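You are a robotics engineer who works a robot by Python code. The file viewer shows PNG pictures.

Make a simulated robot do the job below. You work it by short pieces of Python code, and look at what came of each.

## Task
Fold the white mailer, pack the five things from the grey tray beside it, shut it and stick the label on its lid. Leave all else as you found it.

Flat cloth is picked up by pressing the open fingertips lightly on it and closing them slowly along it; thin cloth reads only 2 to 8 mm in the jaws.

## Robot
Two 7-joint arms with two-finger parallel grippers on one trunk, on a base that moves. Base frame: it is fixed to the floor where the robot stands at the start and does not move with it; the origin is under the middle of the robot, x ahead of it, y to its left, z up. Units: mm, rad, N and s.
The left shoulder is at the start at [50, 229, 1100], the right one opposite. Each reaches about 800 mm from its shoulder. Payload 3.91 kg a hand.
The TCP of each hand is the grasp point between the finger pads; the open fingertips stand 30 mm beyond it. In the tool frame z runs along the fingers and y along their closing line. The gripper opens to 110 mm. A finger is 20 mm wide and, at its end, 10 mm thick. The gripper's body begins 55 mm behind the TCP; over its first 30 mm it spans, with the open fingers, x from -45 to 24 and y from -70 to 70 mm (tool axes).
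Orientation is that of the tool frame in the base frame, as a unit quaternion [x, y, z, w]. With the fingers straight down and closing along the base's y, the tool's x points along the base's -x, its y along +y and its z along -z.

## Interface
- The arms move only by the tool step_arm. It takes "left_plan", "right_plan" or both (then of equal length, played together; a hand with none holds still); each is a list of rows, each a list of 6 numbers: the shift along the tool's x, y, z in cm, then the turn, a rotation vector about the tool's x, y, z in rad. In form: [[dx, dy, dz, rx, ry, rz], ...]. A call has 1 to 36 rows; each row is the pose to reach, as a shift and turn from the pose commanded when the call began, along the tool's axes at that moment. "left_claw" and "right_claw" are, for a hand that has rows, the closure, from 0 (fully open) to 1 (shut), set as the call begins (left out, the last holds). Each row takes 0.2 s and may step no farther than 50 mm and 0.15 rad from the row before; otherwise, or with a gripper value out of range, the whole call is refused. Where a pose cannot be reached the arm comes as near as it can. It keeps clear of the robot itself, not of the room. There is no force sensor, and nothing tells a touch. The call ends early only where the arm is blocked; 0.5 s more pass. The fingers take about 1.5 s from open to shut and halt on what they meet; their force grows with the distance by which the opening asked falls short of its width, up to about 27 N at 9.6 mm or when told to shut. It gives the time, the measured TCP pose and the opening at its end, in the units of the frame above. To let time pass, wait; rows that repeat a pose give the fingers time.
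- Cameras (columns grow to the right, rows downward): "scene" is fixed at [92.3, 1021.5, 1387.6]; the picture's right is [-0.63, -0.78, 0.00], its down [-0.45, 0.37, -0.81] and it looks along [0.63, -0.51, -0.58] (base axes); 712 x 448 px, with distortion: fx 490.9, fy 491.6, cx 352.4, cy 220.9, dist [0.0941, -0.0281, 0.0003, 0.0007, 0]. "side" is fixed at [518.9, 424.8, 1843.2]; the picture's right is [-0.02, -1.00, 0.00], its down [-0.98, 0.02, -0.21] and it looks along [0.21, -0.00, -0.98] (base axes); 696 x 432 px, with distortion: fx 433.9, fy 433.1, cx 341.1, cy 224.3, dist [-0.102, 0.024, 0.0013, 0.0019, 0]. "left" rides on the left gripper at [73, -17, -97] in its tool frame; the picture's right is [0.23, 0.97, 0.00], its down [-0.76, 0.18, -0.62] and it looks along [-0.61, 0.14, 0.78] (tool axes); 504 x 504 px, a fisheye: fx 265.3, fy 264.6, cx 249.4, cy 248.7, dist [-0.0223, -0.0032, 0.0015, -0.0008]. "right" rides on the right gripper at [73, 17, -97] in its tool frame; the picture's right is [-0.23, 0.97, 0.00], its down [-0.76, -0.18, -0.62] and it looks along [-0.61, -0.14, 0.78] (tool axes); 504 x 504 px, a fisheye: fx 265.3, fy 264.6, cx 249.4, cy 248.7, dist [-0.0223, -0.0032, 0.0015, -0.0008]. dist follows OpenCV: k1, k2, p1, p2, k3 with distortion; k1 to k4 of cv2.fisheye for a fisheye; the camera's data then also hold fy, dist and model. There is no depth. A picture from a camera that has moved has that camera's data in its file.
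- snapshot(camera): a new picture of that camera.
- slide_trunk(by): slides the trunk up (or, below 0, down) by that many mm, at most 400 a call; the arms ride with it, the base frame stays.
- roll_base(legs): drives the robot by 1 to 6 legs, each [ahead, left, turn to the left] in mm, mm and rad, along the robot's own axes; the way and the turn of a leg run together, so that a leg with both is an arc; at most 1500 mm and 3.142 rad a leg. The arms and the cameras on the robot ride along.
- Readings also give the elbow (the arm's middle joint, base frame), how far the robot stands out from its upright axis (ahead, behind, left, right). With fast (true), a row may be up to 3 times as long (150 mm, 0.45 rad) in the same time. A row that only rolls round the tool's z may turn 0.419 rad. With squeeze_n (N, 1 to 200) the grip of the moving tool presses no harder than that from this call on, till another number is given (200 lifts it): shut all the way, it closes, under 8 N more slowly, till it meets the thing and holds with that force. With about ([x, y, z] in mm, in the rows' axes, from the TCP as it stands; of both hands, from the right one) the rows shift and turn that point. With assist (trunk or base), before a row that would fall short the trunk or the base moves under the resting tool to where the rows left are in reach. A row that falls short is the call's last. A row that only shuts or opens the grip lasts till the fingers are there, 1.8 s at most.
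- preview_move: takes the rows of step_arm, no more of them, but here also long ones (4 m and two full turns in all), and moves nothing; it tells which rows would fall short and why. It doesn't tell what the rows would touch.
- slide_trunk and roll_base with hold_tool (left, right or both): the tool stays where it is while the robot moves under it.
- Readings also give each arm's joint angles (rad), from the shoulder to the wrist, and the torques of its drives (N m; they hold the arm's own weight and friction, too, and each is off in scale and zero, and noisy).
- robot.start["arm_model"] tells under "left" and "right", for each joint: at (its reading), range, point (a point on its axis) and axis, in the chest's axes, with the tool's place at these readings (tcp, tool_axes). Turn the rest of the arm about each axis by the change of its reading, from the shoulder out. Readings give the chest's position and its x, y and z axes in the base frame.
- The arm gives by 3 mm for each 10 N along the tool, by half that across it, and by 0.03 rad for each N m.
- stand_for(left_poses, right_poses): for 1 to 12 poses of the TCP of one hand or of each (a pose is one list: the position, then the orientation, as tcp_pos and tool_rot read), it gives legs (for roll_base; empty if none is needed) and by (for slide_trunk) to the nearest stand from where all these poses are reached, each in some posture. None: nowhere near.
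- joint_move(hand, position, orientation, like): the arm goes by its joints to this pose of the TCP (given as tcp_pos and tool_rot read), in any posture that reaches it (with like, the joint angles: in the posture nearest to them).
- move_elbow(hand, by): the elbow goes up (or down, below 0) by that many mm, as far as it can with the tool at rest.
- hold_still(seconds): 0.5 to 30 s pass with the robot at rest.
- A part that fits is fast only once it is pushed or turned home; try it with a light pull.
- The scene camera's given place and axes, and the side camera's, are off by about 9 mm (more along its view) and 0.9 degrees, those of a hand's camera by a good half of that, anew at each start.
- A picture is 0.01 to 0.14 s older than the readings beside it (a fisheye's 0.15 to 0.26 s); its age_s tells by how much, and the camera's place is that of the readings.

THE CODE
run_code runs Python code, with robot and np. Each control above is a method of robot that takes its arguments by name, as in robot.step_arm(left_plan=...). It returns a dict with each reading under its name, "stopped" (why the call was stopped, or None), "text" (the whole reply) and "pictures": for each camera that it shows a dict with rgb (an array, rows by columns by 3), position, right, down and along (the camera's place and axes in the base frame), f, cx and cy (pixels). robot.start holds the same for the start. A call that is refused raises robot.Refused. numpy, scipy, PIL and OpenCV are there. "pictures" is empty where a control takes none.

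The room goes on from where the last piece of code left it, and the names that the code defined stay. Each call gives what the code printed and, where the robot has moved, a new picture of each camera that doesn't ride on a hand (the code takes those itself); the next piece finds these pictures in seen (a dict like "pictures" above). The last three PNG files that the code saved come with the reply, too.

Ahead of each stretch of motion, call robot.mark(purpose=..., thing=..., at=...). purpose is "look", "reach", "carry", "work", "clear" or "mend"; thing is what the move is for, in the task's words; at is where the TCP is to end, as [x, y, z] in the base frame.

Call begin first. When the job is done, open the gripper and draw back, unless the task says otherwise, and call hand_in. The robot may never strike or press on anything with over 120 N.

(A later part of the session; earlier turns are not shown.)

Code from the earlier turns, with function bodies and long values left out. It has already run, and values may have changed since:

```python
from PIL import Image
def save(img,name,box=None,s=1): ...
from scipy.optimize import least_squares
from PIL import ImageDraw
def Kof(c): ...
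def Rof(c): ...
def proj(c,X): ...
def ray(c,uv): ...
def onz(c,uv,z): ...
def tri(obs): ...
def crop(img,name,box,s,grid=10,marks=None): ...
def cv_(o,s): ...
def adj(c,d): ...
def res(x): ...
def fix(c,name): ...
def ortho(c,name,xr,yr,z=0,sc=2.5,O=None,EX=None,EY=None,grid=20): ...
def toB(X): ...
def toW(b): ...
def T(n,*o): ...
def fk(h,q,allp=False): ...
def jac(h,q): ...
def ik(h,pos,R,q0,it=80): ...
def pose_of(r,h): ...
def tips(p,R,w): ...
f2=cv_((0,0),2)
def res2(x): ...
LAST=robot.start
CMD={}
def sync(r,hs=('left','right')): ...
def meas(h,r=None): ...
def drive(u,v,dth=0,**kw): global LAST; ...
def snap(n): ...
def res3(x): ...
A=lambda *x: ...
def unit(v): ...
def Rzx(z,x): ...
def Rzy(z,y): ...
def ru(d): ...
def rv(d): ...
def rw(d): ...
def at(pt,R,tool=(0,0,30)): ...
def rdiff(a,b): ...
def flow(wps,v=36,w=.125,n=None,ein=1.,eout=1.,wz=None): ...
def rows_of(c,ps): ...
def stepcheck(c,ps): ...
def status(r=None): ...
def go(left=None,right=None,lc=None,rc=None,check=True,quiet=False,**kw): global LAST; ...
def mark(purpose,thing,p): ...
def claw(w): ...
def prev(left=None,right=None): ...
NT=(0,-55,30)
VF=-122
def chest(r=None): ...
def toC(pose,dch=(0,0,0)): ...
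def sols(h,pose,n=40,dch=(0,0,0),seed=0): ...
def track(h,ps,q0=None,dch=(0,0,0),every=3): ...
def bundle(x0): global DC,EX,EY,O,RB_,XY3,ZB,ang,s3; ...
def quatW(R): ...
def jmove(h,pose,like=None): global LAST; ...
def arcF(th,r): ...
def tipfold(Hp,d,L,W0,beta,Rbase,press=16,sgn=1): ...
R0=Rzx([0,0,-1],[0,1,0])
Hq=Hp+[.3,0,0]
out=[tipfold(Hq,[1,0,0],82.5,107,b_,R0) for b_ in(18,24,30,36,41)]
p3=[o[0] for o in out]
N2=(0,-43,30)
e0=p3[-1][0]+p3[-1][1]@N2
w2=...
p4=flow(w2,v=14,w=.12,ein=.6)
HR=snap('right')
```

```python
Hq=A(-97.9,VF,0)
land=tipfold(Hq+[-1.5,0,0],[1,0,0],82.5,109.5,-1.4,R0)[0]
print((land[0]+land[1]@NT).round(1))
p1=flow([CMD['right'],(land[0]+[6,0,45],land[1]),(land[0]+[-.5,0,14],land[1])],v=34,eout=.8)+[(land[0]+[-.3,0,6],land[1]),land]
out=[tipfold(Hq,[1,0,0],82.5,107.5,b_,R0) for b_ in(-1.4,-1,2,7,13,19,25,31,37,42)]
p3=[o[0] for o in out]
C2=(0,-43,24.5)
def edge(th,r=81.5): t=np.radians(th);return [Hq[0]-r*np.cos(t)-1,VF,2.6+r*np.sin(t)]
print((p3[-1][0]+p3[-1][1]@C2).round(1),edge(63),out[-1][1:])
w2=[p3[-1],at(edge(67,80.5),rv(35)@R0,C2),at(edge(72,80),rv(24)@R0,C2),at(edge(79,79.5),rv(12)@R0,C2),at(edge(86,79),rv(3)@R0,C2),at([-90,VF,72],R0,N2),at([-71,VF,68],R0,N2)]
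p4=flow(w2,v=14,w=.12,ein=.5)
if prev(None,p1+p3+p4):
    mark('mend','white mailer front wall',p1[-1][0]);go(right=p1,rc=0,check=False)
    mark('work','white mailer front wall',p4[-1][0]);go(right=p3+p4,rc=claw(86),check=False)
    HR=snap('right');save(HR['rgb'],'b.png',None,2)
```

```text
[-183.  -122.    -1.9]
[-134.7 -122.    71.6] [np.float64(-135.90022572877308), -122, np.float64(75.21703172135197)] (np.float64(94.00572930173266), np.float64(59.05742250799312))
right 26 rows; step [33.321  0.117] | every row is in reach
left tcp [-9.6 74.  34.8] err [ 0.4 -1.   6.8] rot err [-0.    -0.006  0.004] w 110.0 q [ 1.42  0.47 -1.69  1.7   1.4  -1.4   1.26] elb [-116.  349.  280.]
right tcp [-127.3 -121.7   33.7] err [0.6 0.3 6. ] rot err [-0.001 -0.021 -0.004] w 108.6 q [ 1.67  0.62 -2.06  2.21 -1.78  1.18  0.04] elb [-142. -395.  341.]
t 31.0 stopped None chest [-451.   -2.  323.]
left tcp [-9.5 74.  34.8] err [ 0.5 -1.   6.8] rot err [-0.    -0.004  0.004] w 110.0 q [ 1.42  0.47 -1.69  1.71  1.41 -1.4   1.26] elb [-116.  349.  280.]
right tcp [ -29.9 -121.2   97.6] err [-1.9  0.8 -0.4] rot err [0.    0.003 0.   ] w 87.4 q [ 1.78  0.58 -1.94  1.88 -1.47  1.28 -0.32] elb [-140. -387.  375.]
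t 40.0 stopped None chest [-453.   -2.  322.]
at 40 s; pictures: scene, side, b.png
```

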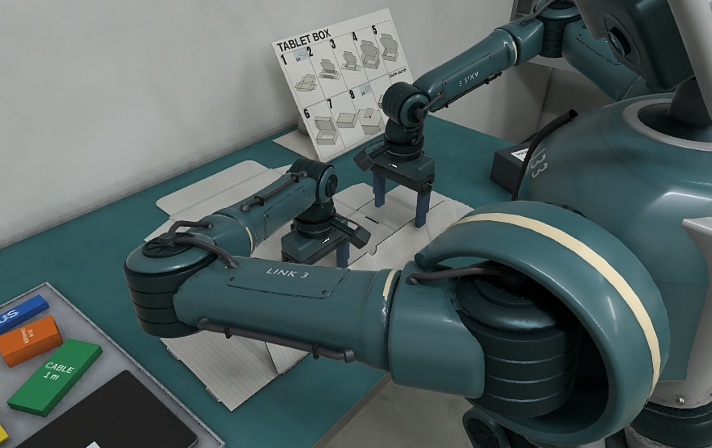

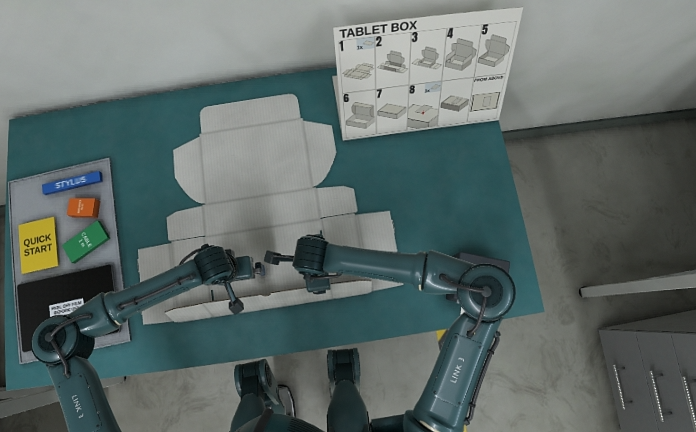

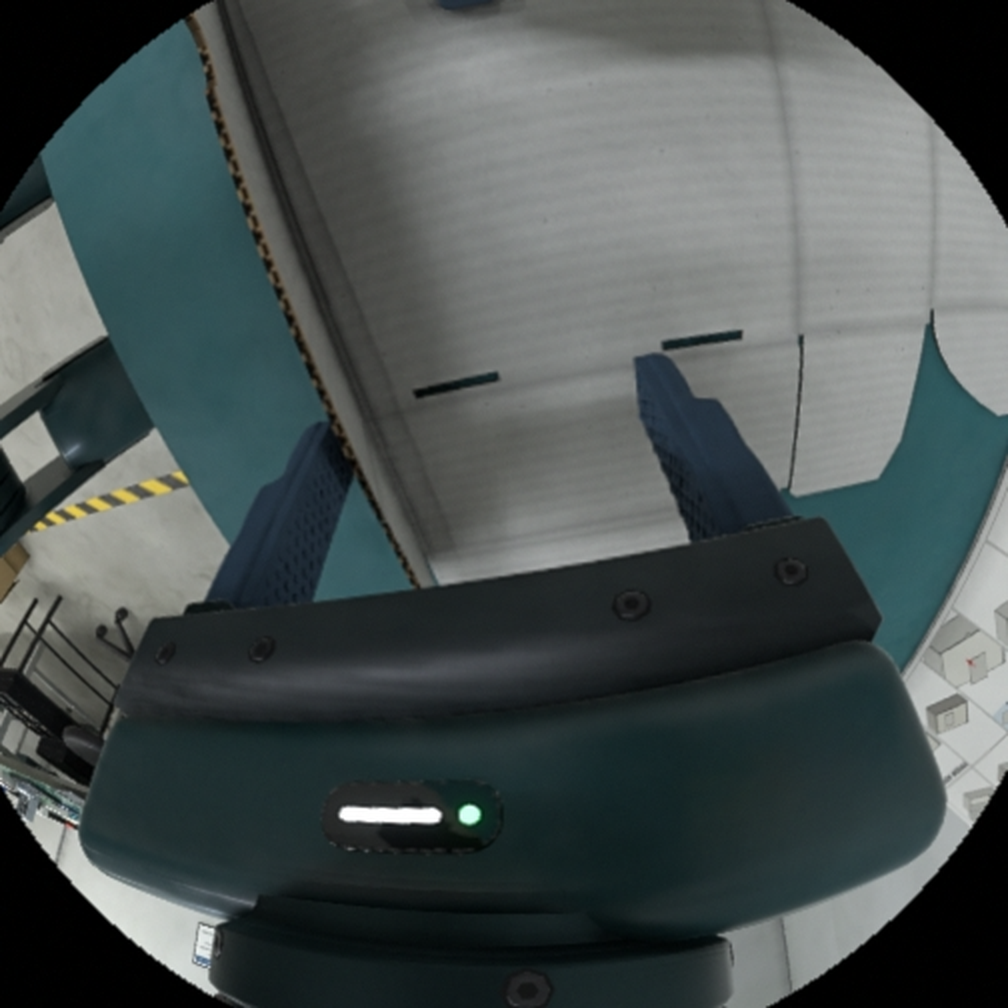

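```python
print(LAST['right_joint torques']);Tq1=np.array(LAST['right_joint torques']);q1_=np.array(LAST['right_joint angles'])
w2=[CMD['right'],at([-105,VF-4,70],R0,N2),at([-130,VF-30,64],R0,N2),at([-135,-195,60],R0,N2)]
p=flow(w2,v=25)
mark('reach','white mailer front right ear',p[-1][0]);go(right=p);print(LAST['right_joint torques'])
HR=snap('right');save(HR['rgb'],'b.png',None,2)
HL=snap('left');save(HL['rgb'],'a.png',None,2)
crop(seen['side']['rgb'],'c.png',(125,200,415,365),6)
```

```text
[18.59, -0.81, 6.96, -0.57, -0.89, -0.5, 0.24]
right 6 rows; step [23.79  0.  ] | every row is in reach
left tcp [-9.5 74.  34.8] err [ 0.5 -1.   6.8] rot err [-0.    -0.004  0.004] w 110.0 q [ 1.42  0.48 -1.69  1.71  1.41 -1.41  1.26] elb [-118.  353.  278.]
right tcp [ -92.  -196.    88.1] err [ 0.  -1.  -1.9] rot err [-0.    -0.003 -0.001] w 86.7 q [ 1.84  0.89 -2.04  2.19 -1.57  1.27 -0.31] elb [-196. -460.  370.]
t 41.8 stopped None chest [-451.   -1.  320.]
[14.55, -1.34, 5.82, 0.73, -0.2, 0.16, 0.21]
at 42 s; pictures: scene, side, b.png, a.png, c.png
```

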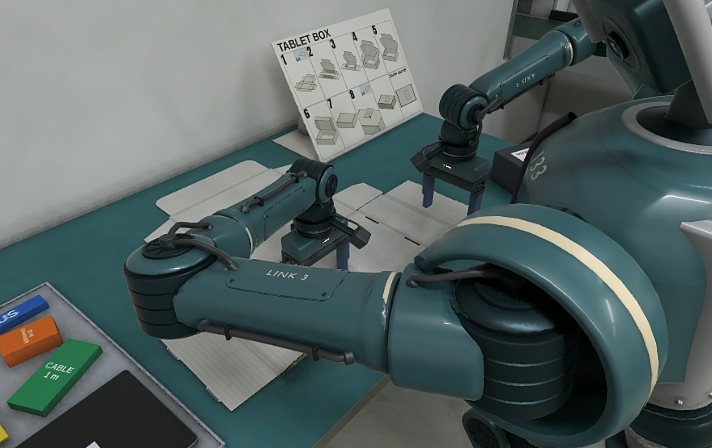

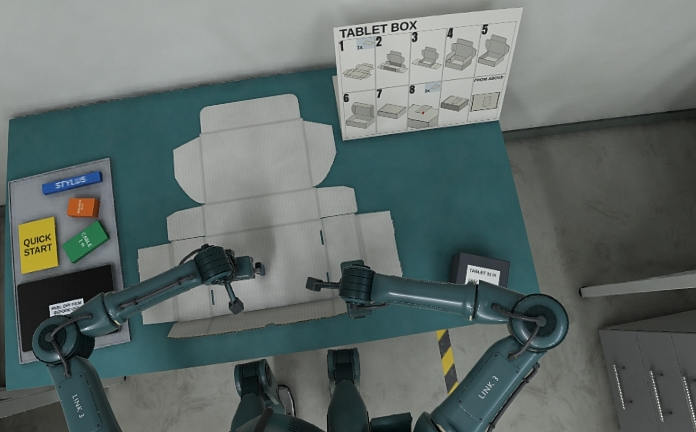

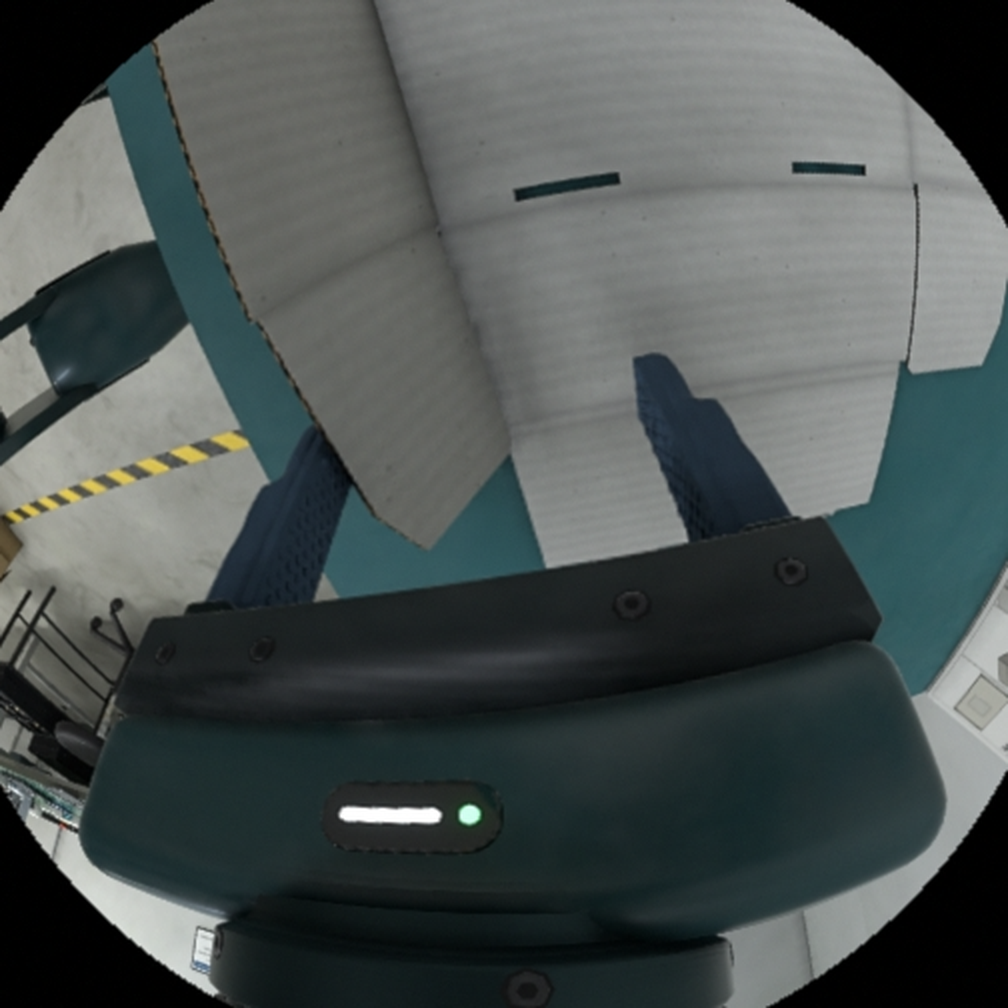

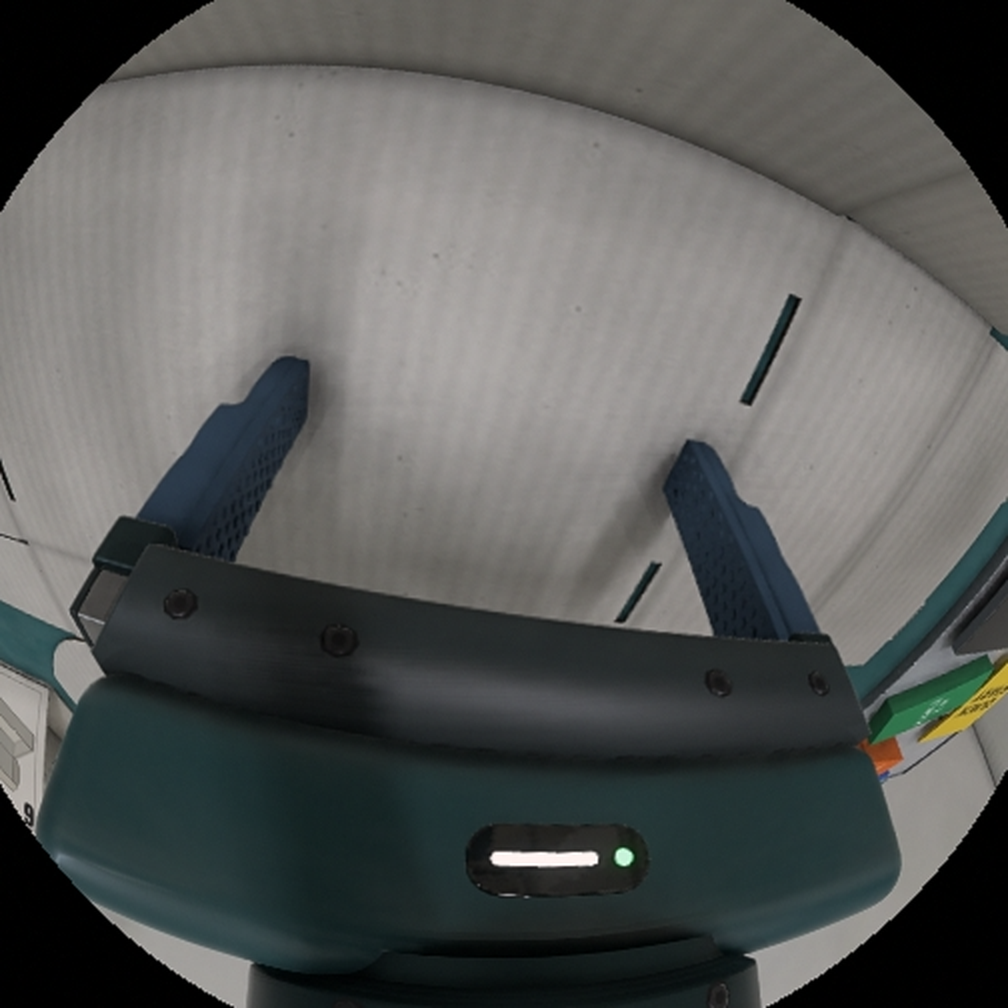

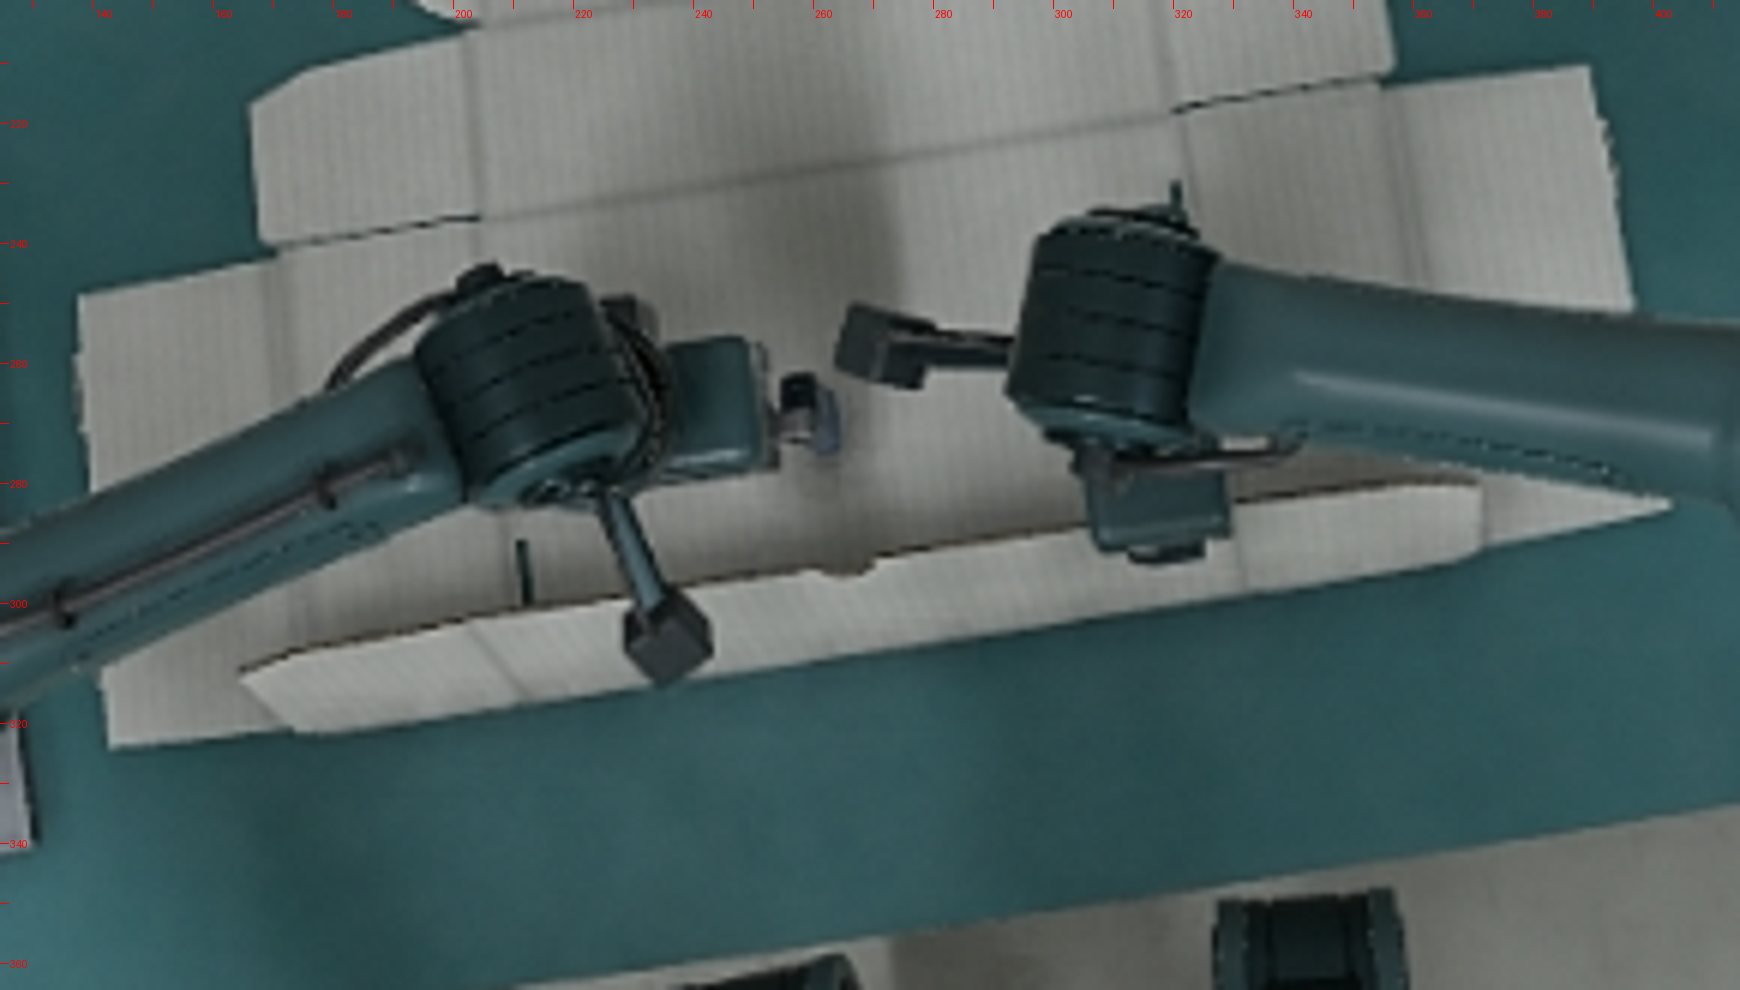

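```python
HW=1.8  # hinge height in table frame
PAN={'base':(None,None,[(-99,-148),(99,-148),(99,148),(-99,148)]),
'F':('base',('u',-99,-1),[(-99,-146),(-181.5,-146),(-181.5,146),(-99,146)]),
'B':('base',('u',99,1),[(99,-146),(182.5,-146),(182.5,146),(99,146)]),
'lid':('B',('u',182.5,1),[(182.5,-138),(376.5,-138),(376.5,138),(182.5,138)]),
'tuck':('lid',('u',376.5,1),[(376.5,-132.5),(438,-132.5),(450,-127),(455,-115),(455,115),(450,127),(438,132.5),(376.5,132.5)])}
for S_,g in(('L',1),('R',-1)):
    m=lambda ps:[(a_,b_*g) for a_,b_ in ps]
    PAN['eF'+S_]=('F',('v',145*g,g),m([(-102,145),(-102,235),(-106,240.4),(-164,240.4),(-175,216),(-180,145)]))
    PAN['eB'+S_]=('B',('v',145*g,g),m([(102,145),(102,235),(106,240.4),(164.3,240.4),(175,216),(180,145)]))
    PAN['o'+S_]=('base',('v',148.3*g,g),m([(-100,148.3),(100,148.3),(100,233),(-100,233)]))
    PAN['s'+S_]=('o'+S_,('v',233*g,g),m([(-96.5,233),(96.5,233),(96.5,239.5),(-96.5,239.5)]))
    PAN['i'+S_]=('s'+S_,('v',239.5*g,g),m([(-96.5,239.5),(96.5,239.5),(93.3,320),(-93.3,320)]))
    PAN['d'+S_]=('lid',('v',137*g,g),m([(185,137),(187,152),(200,171),(225,192),(264,211.3),(344.4,211.3),(370,137)]))
BX=dict(u=.3,v=.7,psi=.4)
def Tpan(n,st):
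    par,h,_=PAN[n]
    if par is None:
        T_=np.eye(4);T_[:3,:3]=rw(st.get('psi',0));T_[:3,3]=[st.get('u',0),st.get('v',0),HW];return T_
    k,c_,g=h;a_=st.get(n,0)
    R=rv(-g*a_) if k=='u' else ru(g*a_);p=A(c_,0,0) if k=='u' else A(0,c_,0)
    T_=np.eye(4);T_[:3,:3]=R;T_[:3,3]=p-R@p;return Tpan(par,st)@T_
def PP(n,xy,st,off=0.): return (Tpan(n,st)@np.array([xy[0],xy[1],off,1.]))[:3]
def draw(c,name,st,box=None,s=2,pans=None,extra=None):
    H_,W_=c['rgb'].shape[:2];box=box or (0,0,W_,H_)
    im=Image.fromarray(c['rgb']).crop(box);im=im.resize((int(im.width*s),int(im.height*s)),Image.BICUBIC);d=ImageDraw.Draw(im)
    for n in pans or PAN:
        poly=[PP(n,xy,st) for xy in PAN[n][2]]
        for a_,b_ in zip(poly,poly[1:]+poly[:1]):
            k=max(2,int(np.linalg.norm(b_-a_)/6));X=toW(a_+(b_-a_)*np.linspace(0,1,k)[:,None])
            ok=(X-c['position'])@c['along']>(20 if c['model']!='fisheye' else -5)
            for (u_,v_),o_ in zip((proj(c,X)-box[:2]+.5)*s,ok):
                if o_:d.rectangle([u_-.6,v_-.6,u_+.6,v_+.6],fill=(255,0,0))
    for X in extra if extra is not None else []:
        u_,v_=(proj(c,toW(X))[0]-box[:2]+.5)*s;d.ellipse([u_-3,v_-3,u_+3,v_+3],outline=(255,255,0))
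    im.save(name)
def fit(st,keys,ob):
    def f(x):
        s_=dict(st,**dict(zip(keys,x)));return np.concatenate([proj(c,toW(PP(n,xy,s_)))[0]-uv for c,n,xy,uv in ob])
    r=least_squares(f,[st.get(k,0) for k in keys]);s_=dict(st,**{k:round(float(x),1) for k,x in zip(keys,r.x)});print({k:s_[k] for k in keys},'res',np.abs(r.fun).max().round(1));return s_
cR=fix(HR,'right');cS=fix(seen['side'],'side')
st=fit(dict(BX,F=55),['F','eFR'],[(cR,'F',(-181.5,-146),f2(250,320)),(cR,'eFR',(-164,-240.4),f2(428,549)),(cR,'eFR',(-175,-216),f2(372,513))])
draw(cR,'a.png',st);draw(cS,'b.png',st,(125,200,415,365),6)
```

```text
{'F': 57.9, 'eFR': 4.3} res 3.2
at 42 s; pictures: a.png, b.png
```

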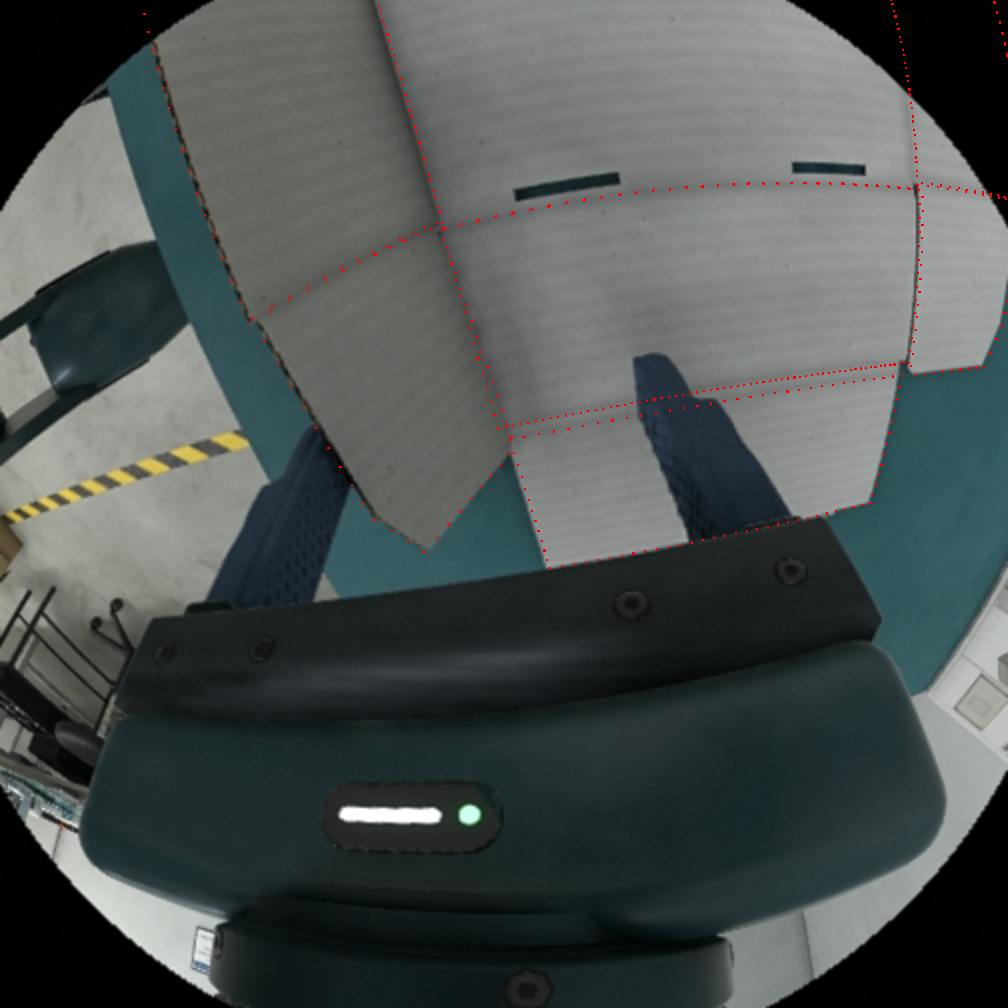

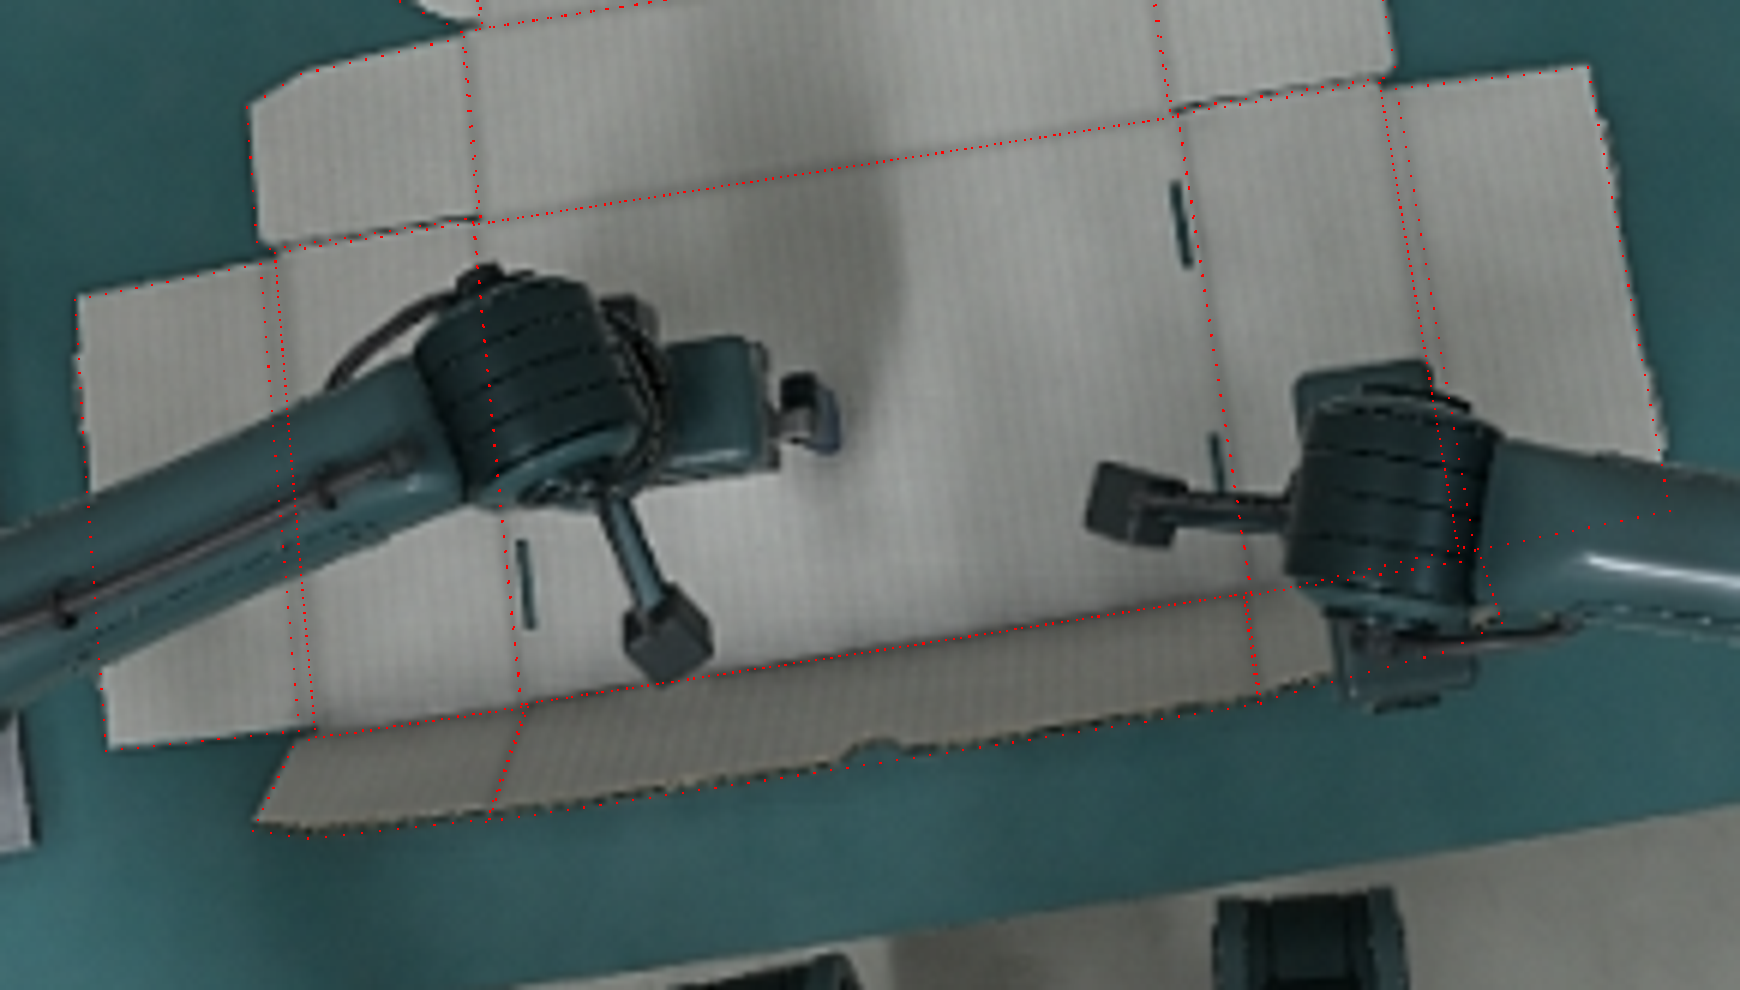

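```python
HIST=[]
def tipF(th,r,v=VF):
    t=np.radians(th);return [-98-r*np.cos(t)-1.5*np.sin(t),v,HW+1+r*np.sin(t)-1.5*np.cos(t)]
def edgeF(th,dep,v=VF):
    t=np.radians(th);return [-98-82.5*np.cos(t)-1.5,v,HW+1+82.5*np.sin(t)-dep]
w2=[CMD['right'],at([-148,-178,59],R0,N2),at([-149,-135,60],R0,N2),at(edgeF(62,13),R0,N2),at(edgeF(75,13),R0,N2),at(tipF(90,70),R0,N2),at(tipF(110,70),R0,N2),at(tipF(130,70),R0,N2),at(tipF(148,70),R0,N2)]
p=flow(w2,v=19)
mark('work','white mailer front wall',p[-1][0]);go(right=p);print(LAST['right_joint torques'])
HR=snap('right');draw(fix(HR,'right'),'a.png',dict(BX,F=148))
```

```text
right 12 rows; step [17.883  0.   ] | every row is in reach
left tcp [-9.5 74.  34.8] err [ 0.5 -1.   6.8] rot err [ 0.001 -0.008  0.002] w 110.0 q [ 1.42  0.47 -1.69  1.7   1.41 -1.4   1.26] elb [-121.  351.  275.]
right tcp [  -0.7 -122.1   74.3] err [-4.3 -0.1  3.2] rot err [0.003 0.024 0.   ] w 88.2 q [ 1.72  0.54 -1.95  1.73 -1.46  1.26 -0.43] elb [-128. -375.  357.]
t 44.6 stopped None chest [-453.   -2.  323.]
[17.33, -0.53, 4.56, -2.48, -2.02, -1.06, 0.17]
at 45 s; pictures: scene, side, a.png
```

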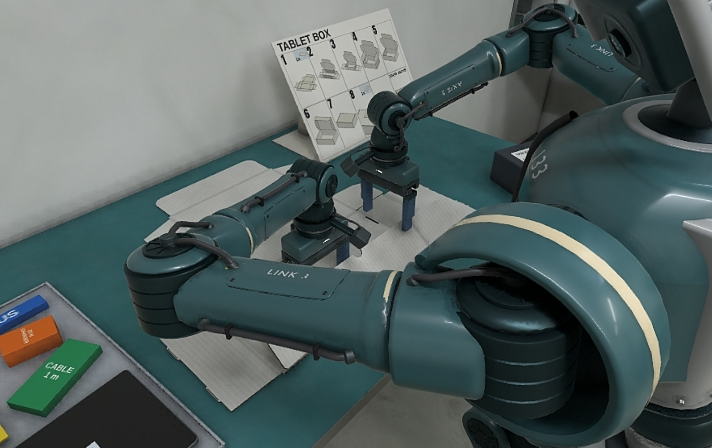

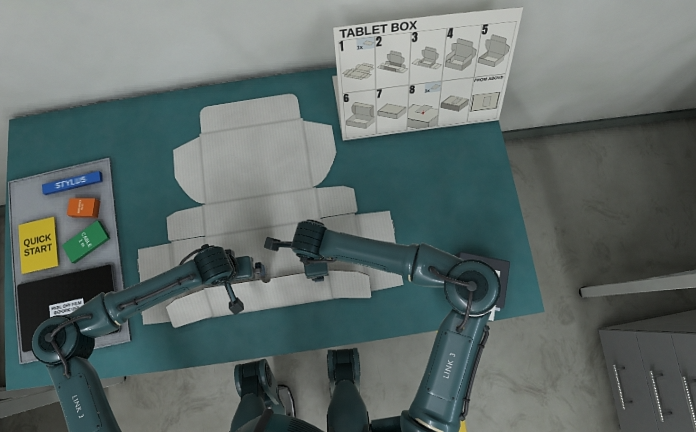

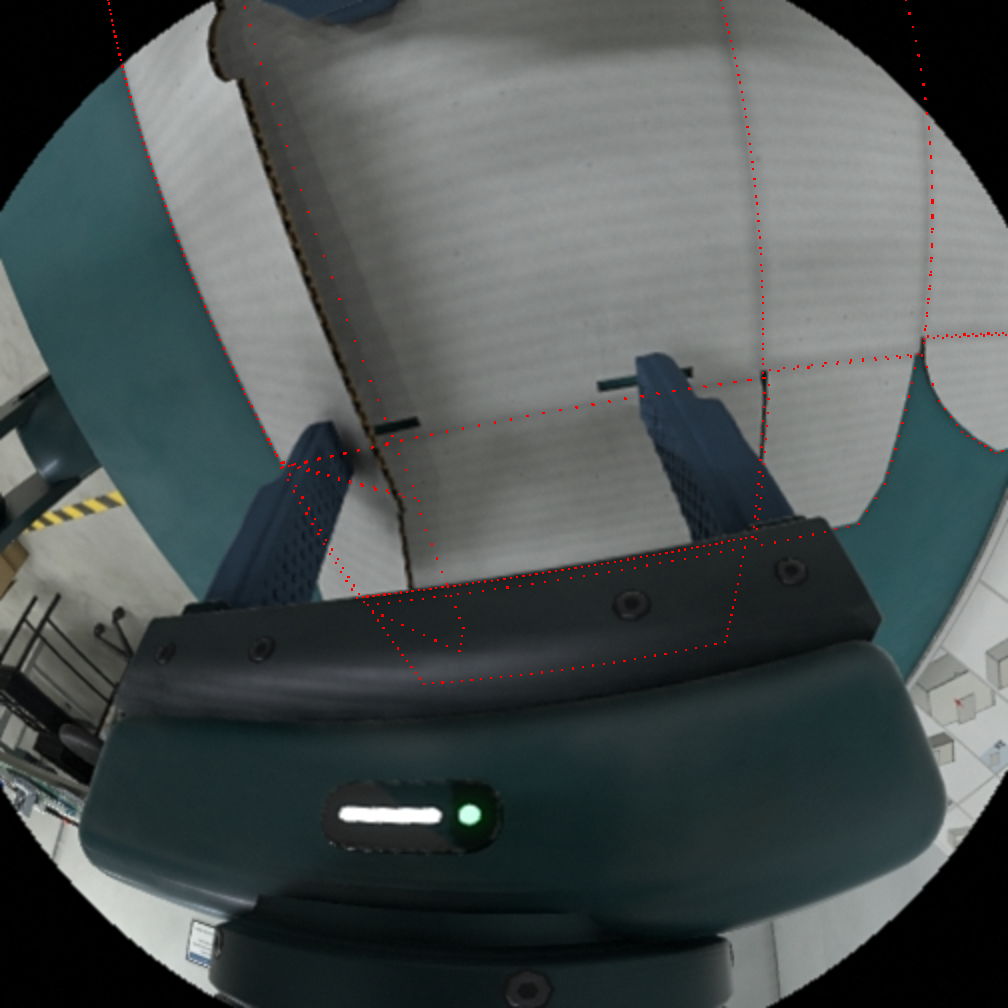

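```python
cS=fix(seen['side'],'side');crop(cS['rgb'],'b.png',(125,200,415,365),6)
HL=snap('left');save(HL['rgb'],'a.png',None,2)
crop(seen['scene']['rgb'],'c.png',(250,170,500,400),5)
```

```text
at 45 s; pictures: b.png, a.png, c.png
```

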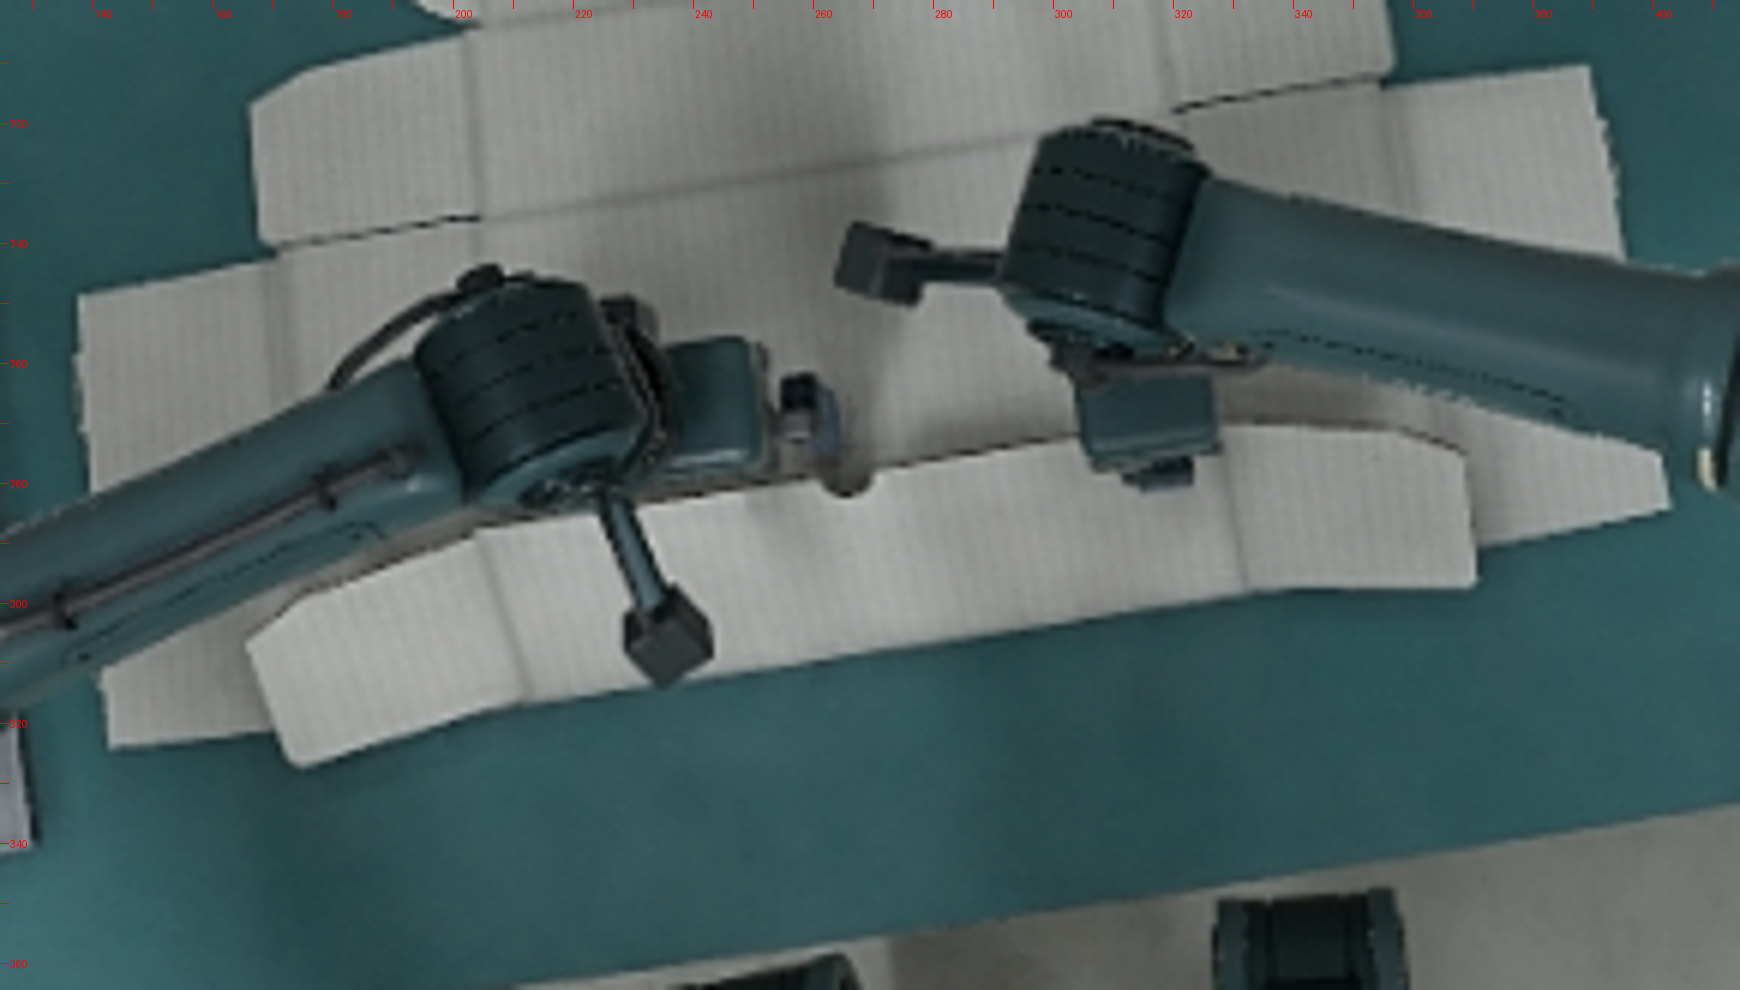

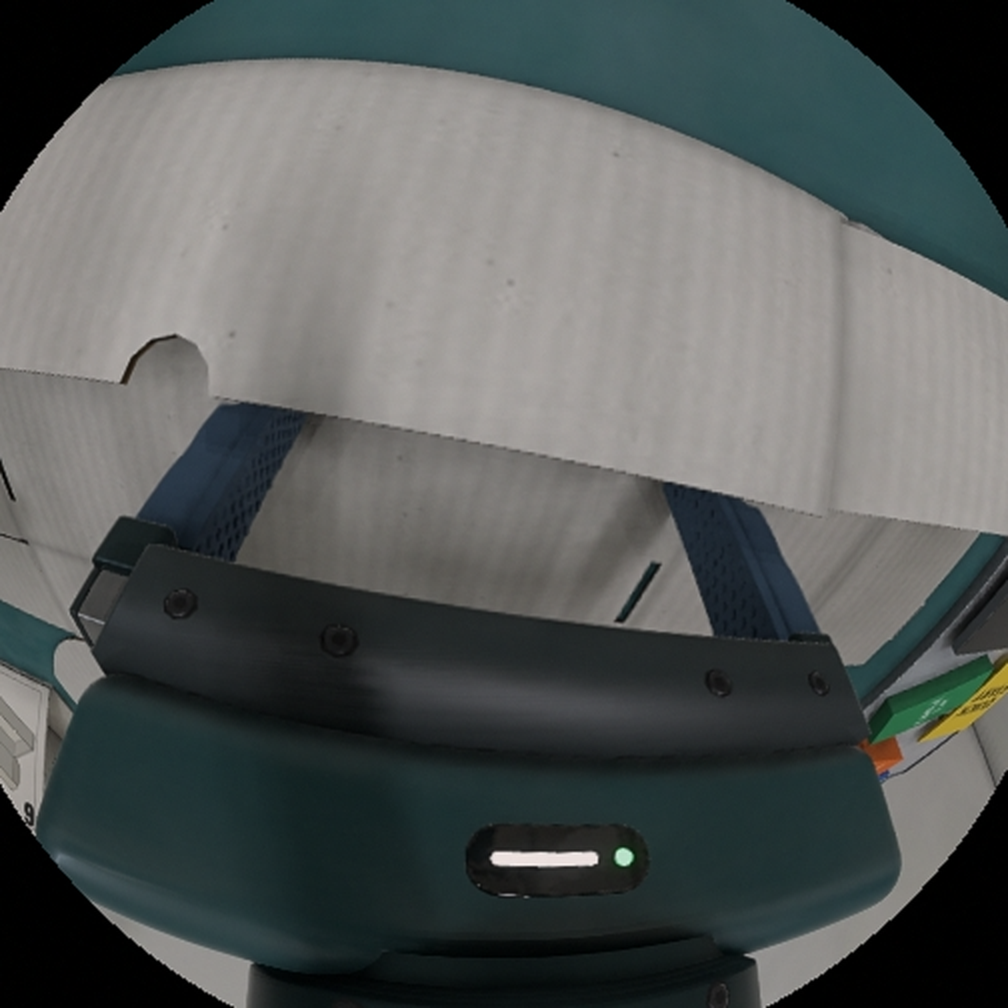

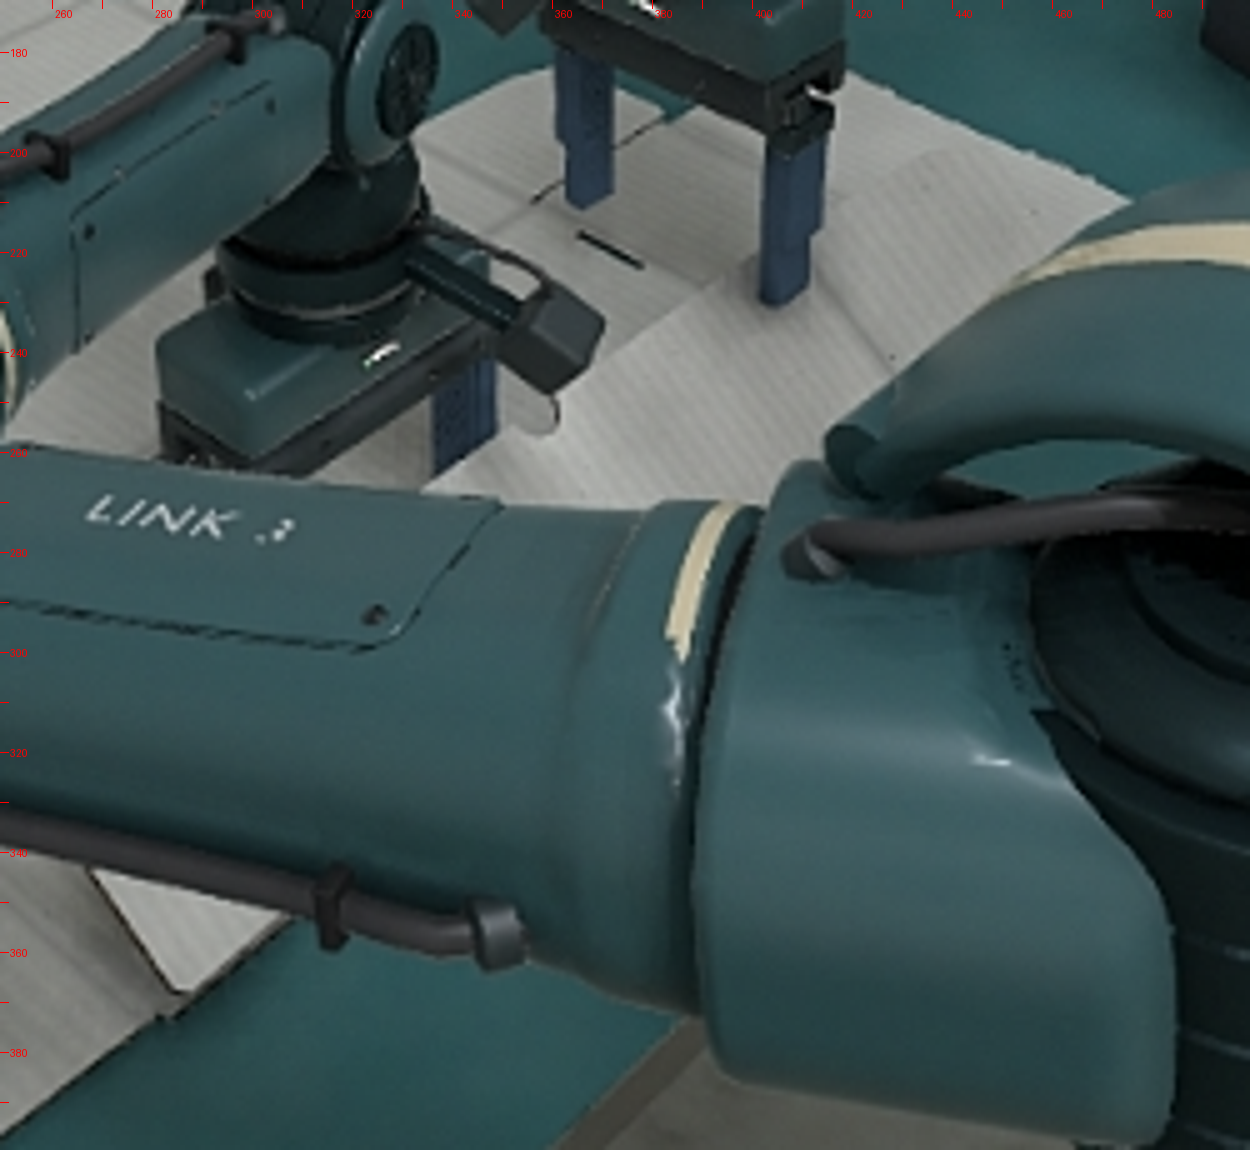

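```python
w2=[CMD['right'],at(tipF(125,70),R0,N2),at(tipF(100,70),R0,N2),at(tipF(78,70,VF-8),R0,N2),at([-130,-165,60],R0,N2),at([-132,-205,52],R0,N2)]
p=flow(w2,v=26)
mark('reach','white mailer front right ear',p[-1][0]);go(right=p);print(LAST['right_joint torques'])
HR=snap('right');draw(fix(HR,'right'),'a.png',dict(BX,F=80))
```

```text
right 8 rows; step [24.567  0.   ] | every row is in reach
left tcp [-9.5 74.  34.8] err [ 0.5 -1.   6.8] rot err [-0.    -0.004  0.002] w 110.0 q [ 1.43  0.48 -1.69  1.71  1.41 -1.41  1.26] elb [-119.  349.  274.]
right tcp [ -90.3 -206.3   83.3] err [-1.3 -1.3  1.3] rot err [-0.    -0.003 -0.004] w 86.7 q [ 1.83  0.92 -2.04  2.18 -1.59  1.26 -0.35] elb [-203. -467.  360.]
t 47.1 stopped None chest [-451.   -1.  318.]
[14.3, -1.64, 5.48, 1.41, -0.05, 0.21, 0.24]
at 47 s; pictures: scene, side, a.png
```

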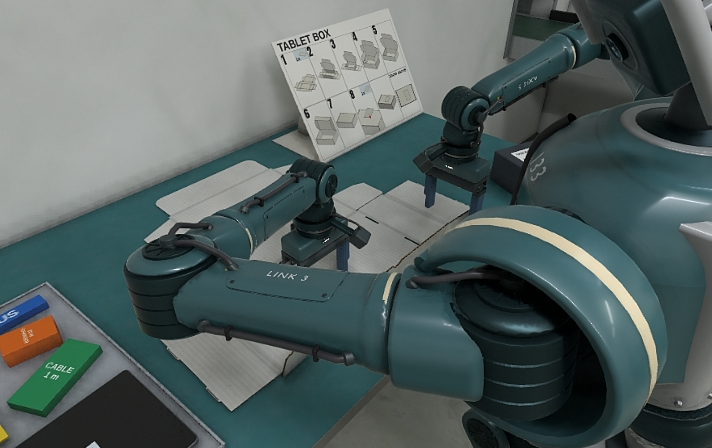

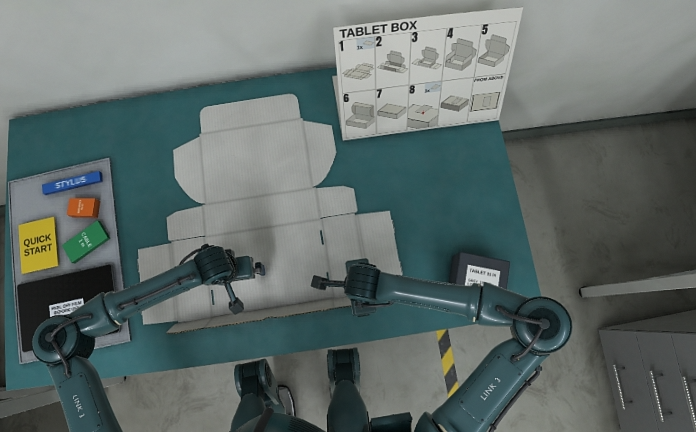

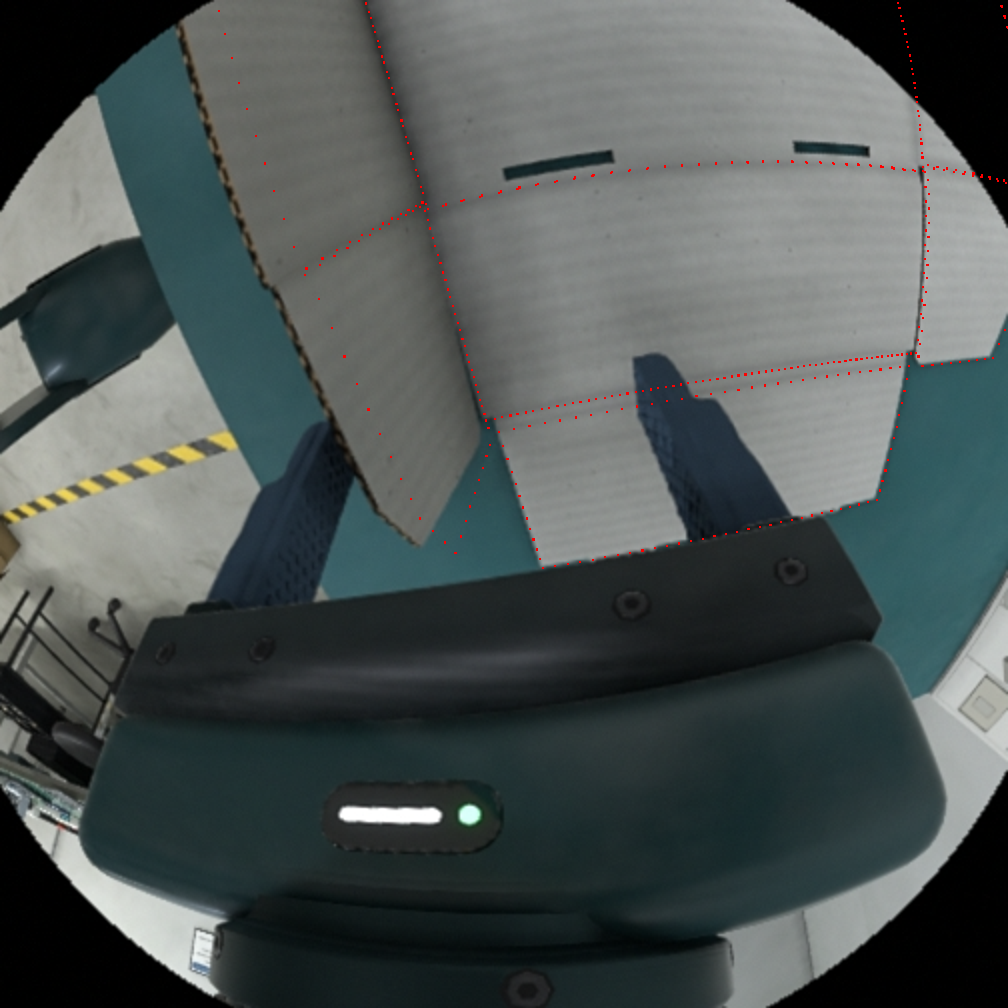

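```python
cR=fix(HR,'right');cS=fix(seen['side'],'side')
st=fit(dict(BX,F=70),['F','eFR'],[(cR,'F',(-181.5,-146),f2(267,285)),(cR,'eFR',(-164,-240.4),f2(418,546)),(cR,'eFR',(-175,-216),f2(377,512)),(cR,'eFR',(-106,-240.4),f2(479,440))])
draw(cR,'a.png',st);draw(cS,'b.png',st,(125,200,415,365),6)
```

```text
{'F': 72.6, 'eFR': -2.9} res 3.1
at 47 s; pictures: a.png, b.png
```

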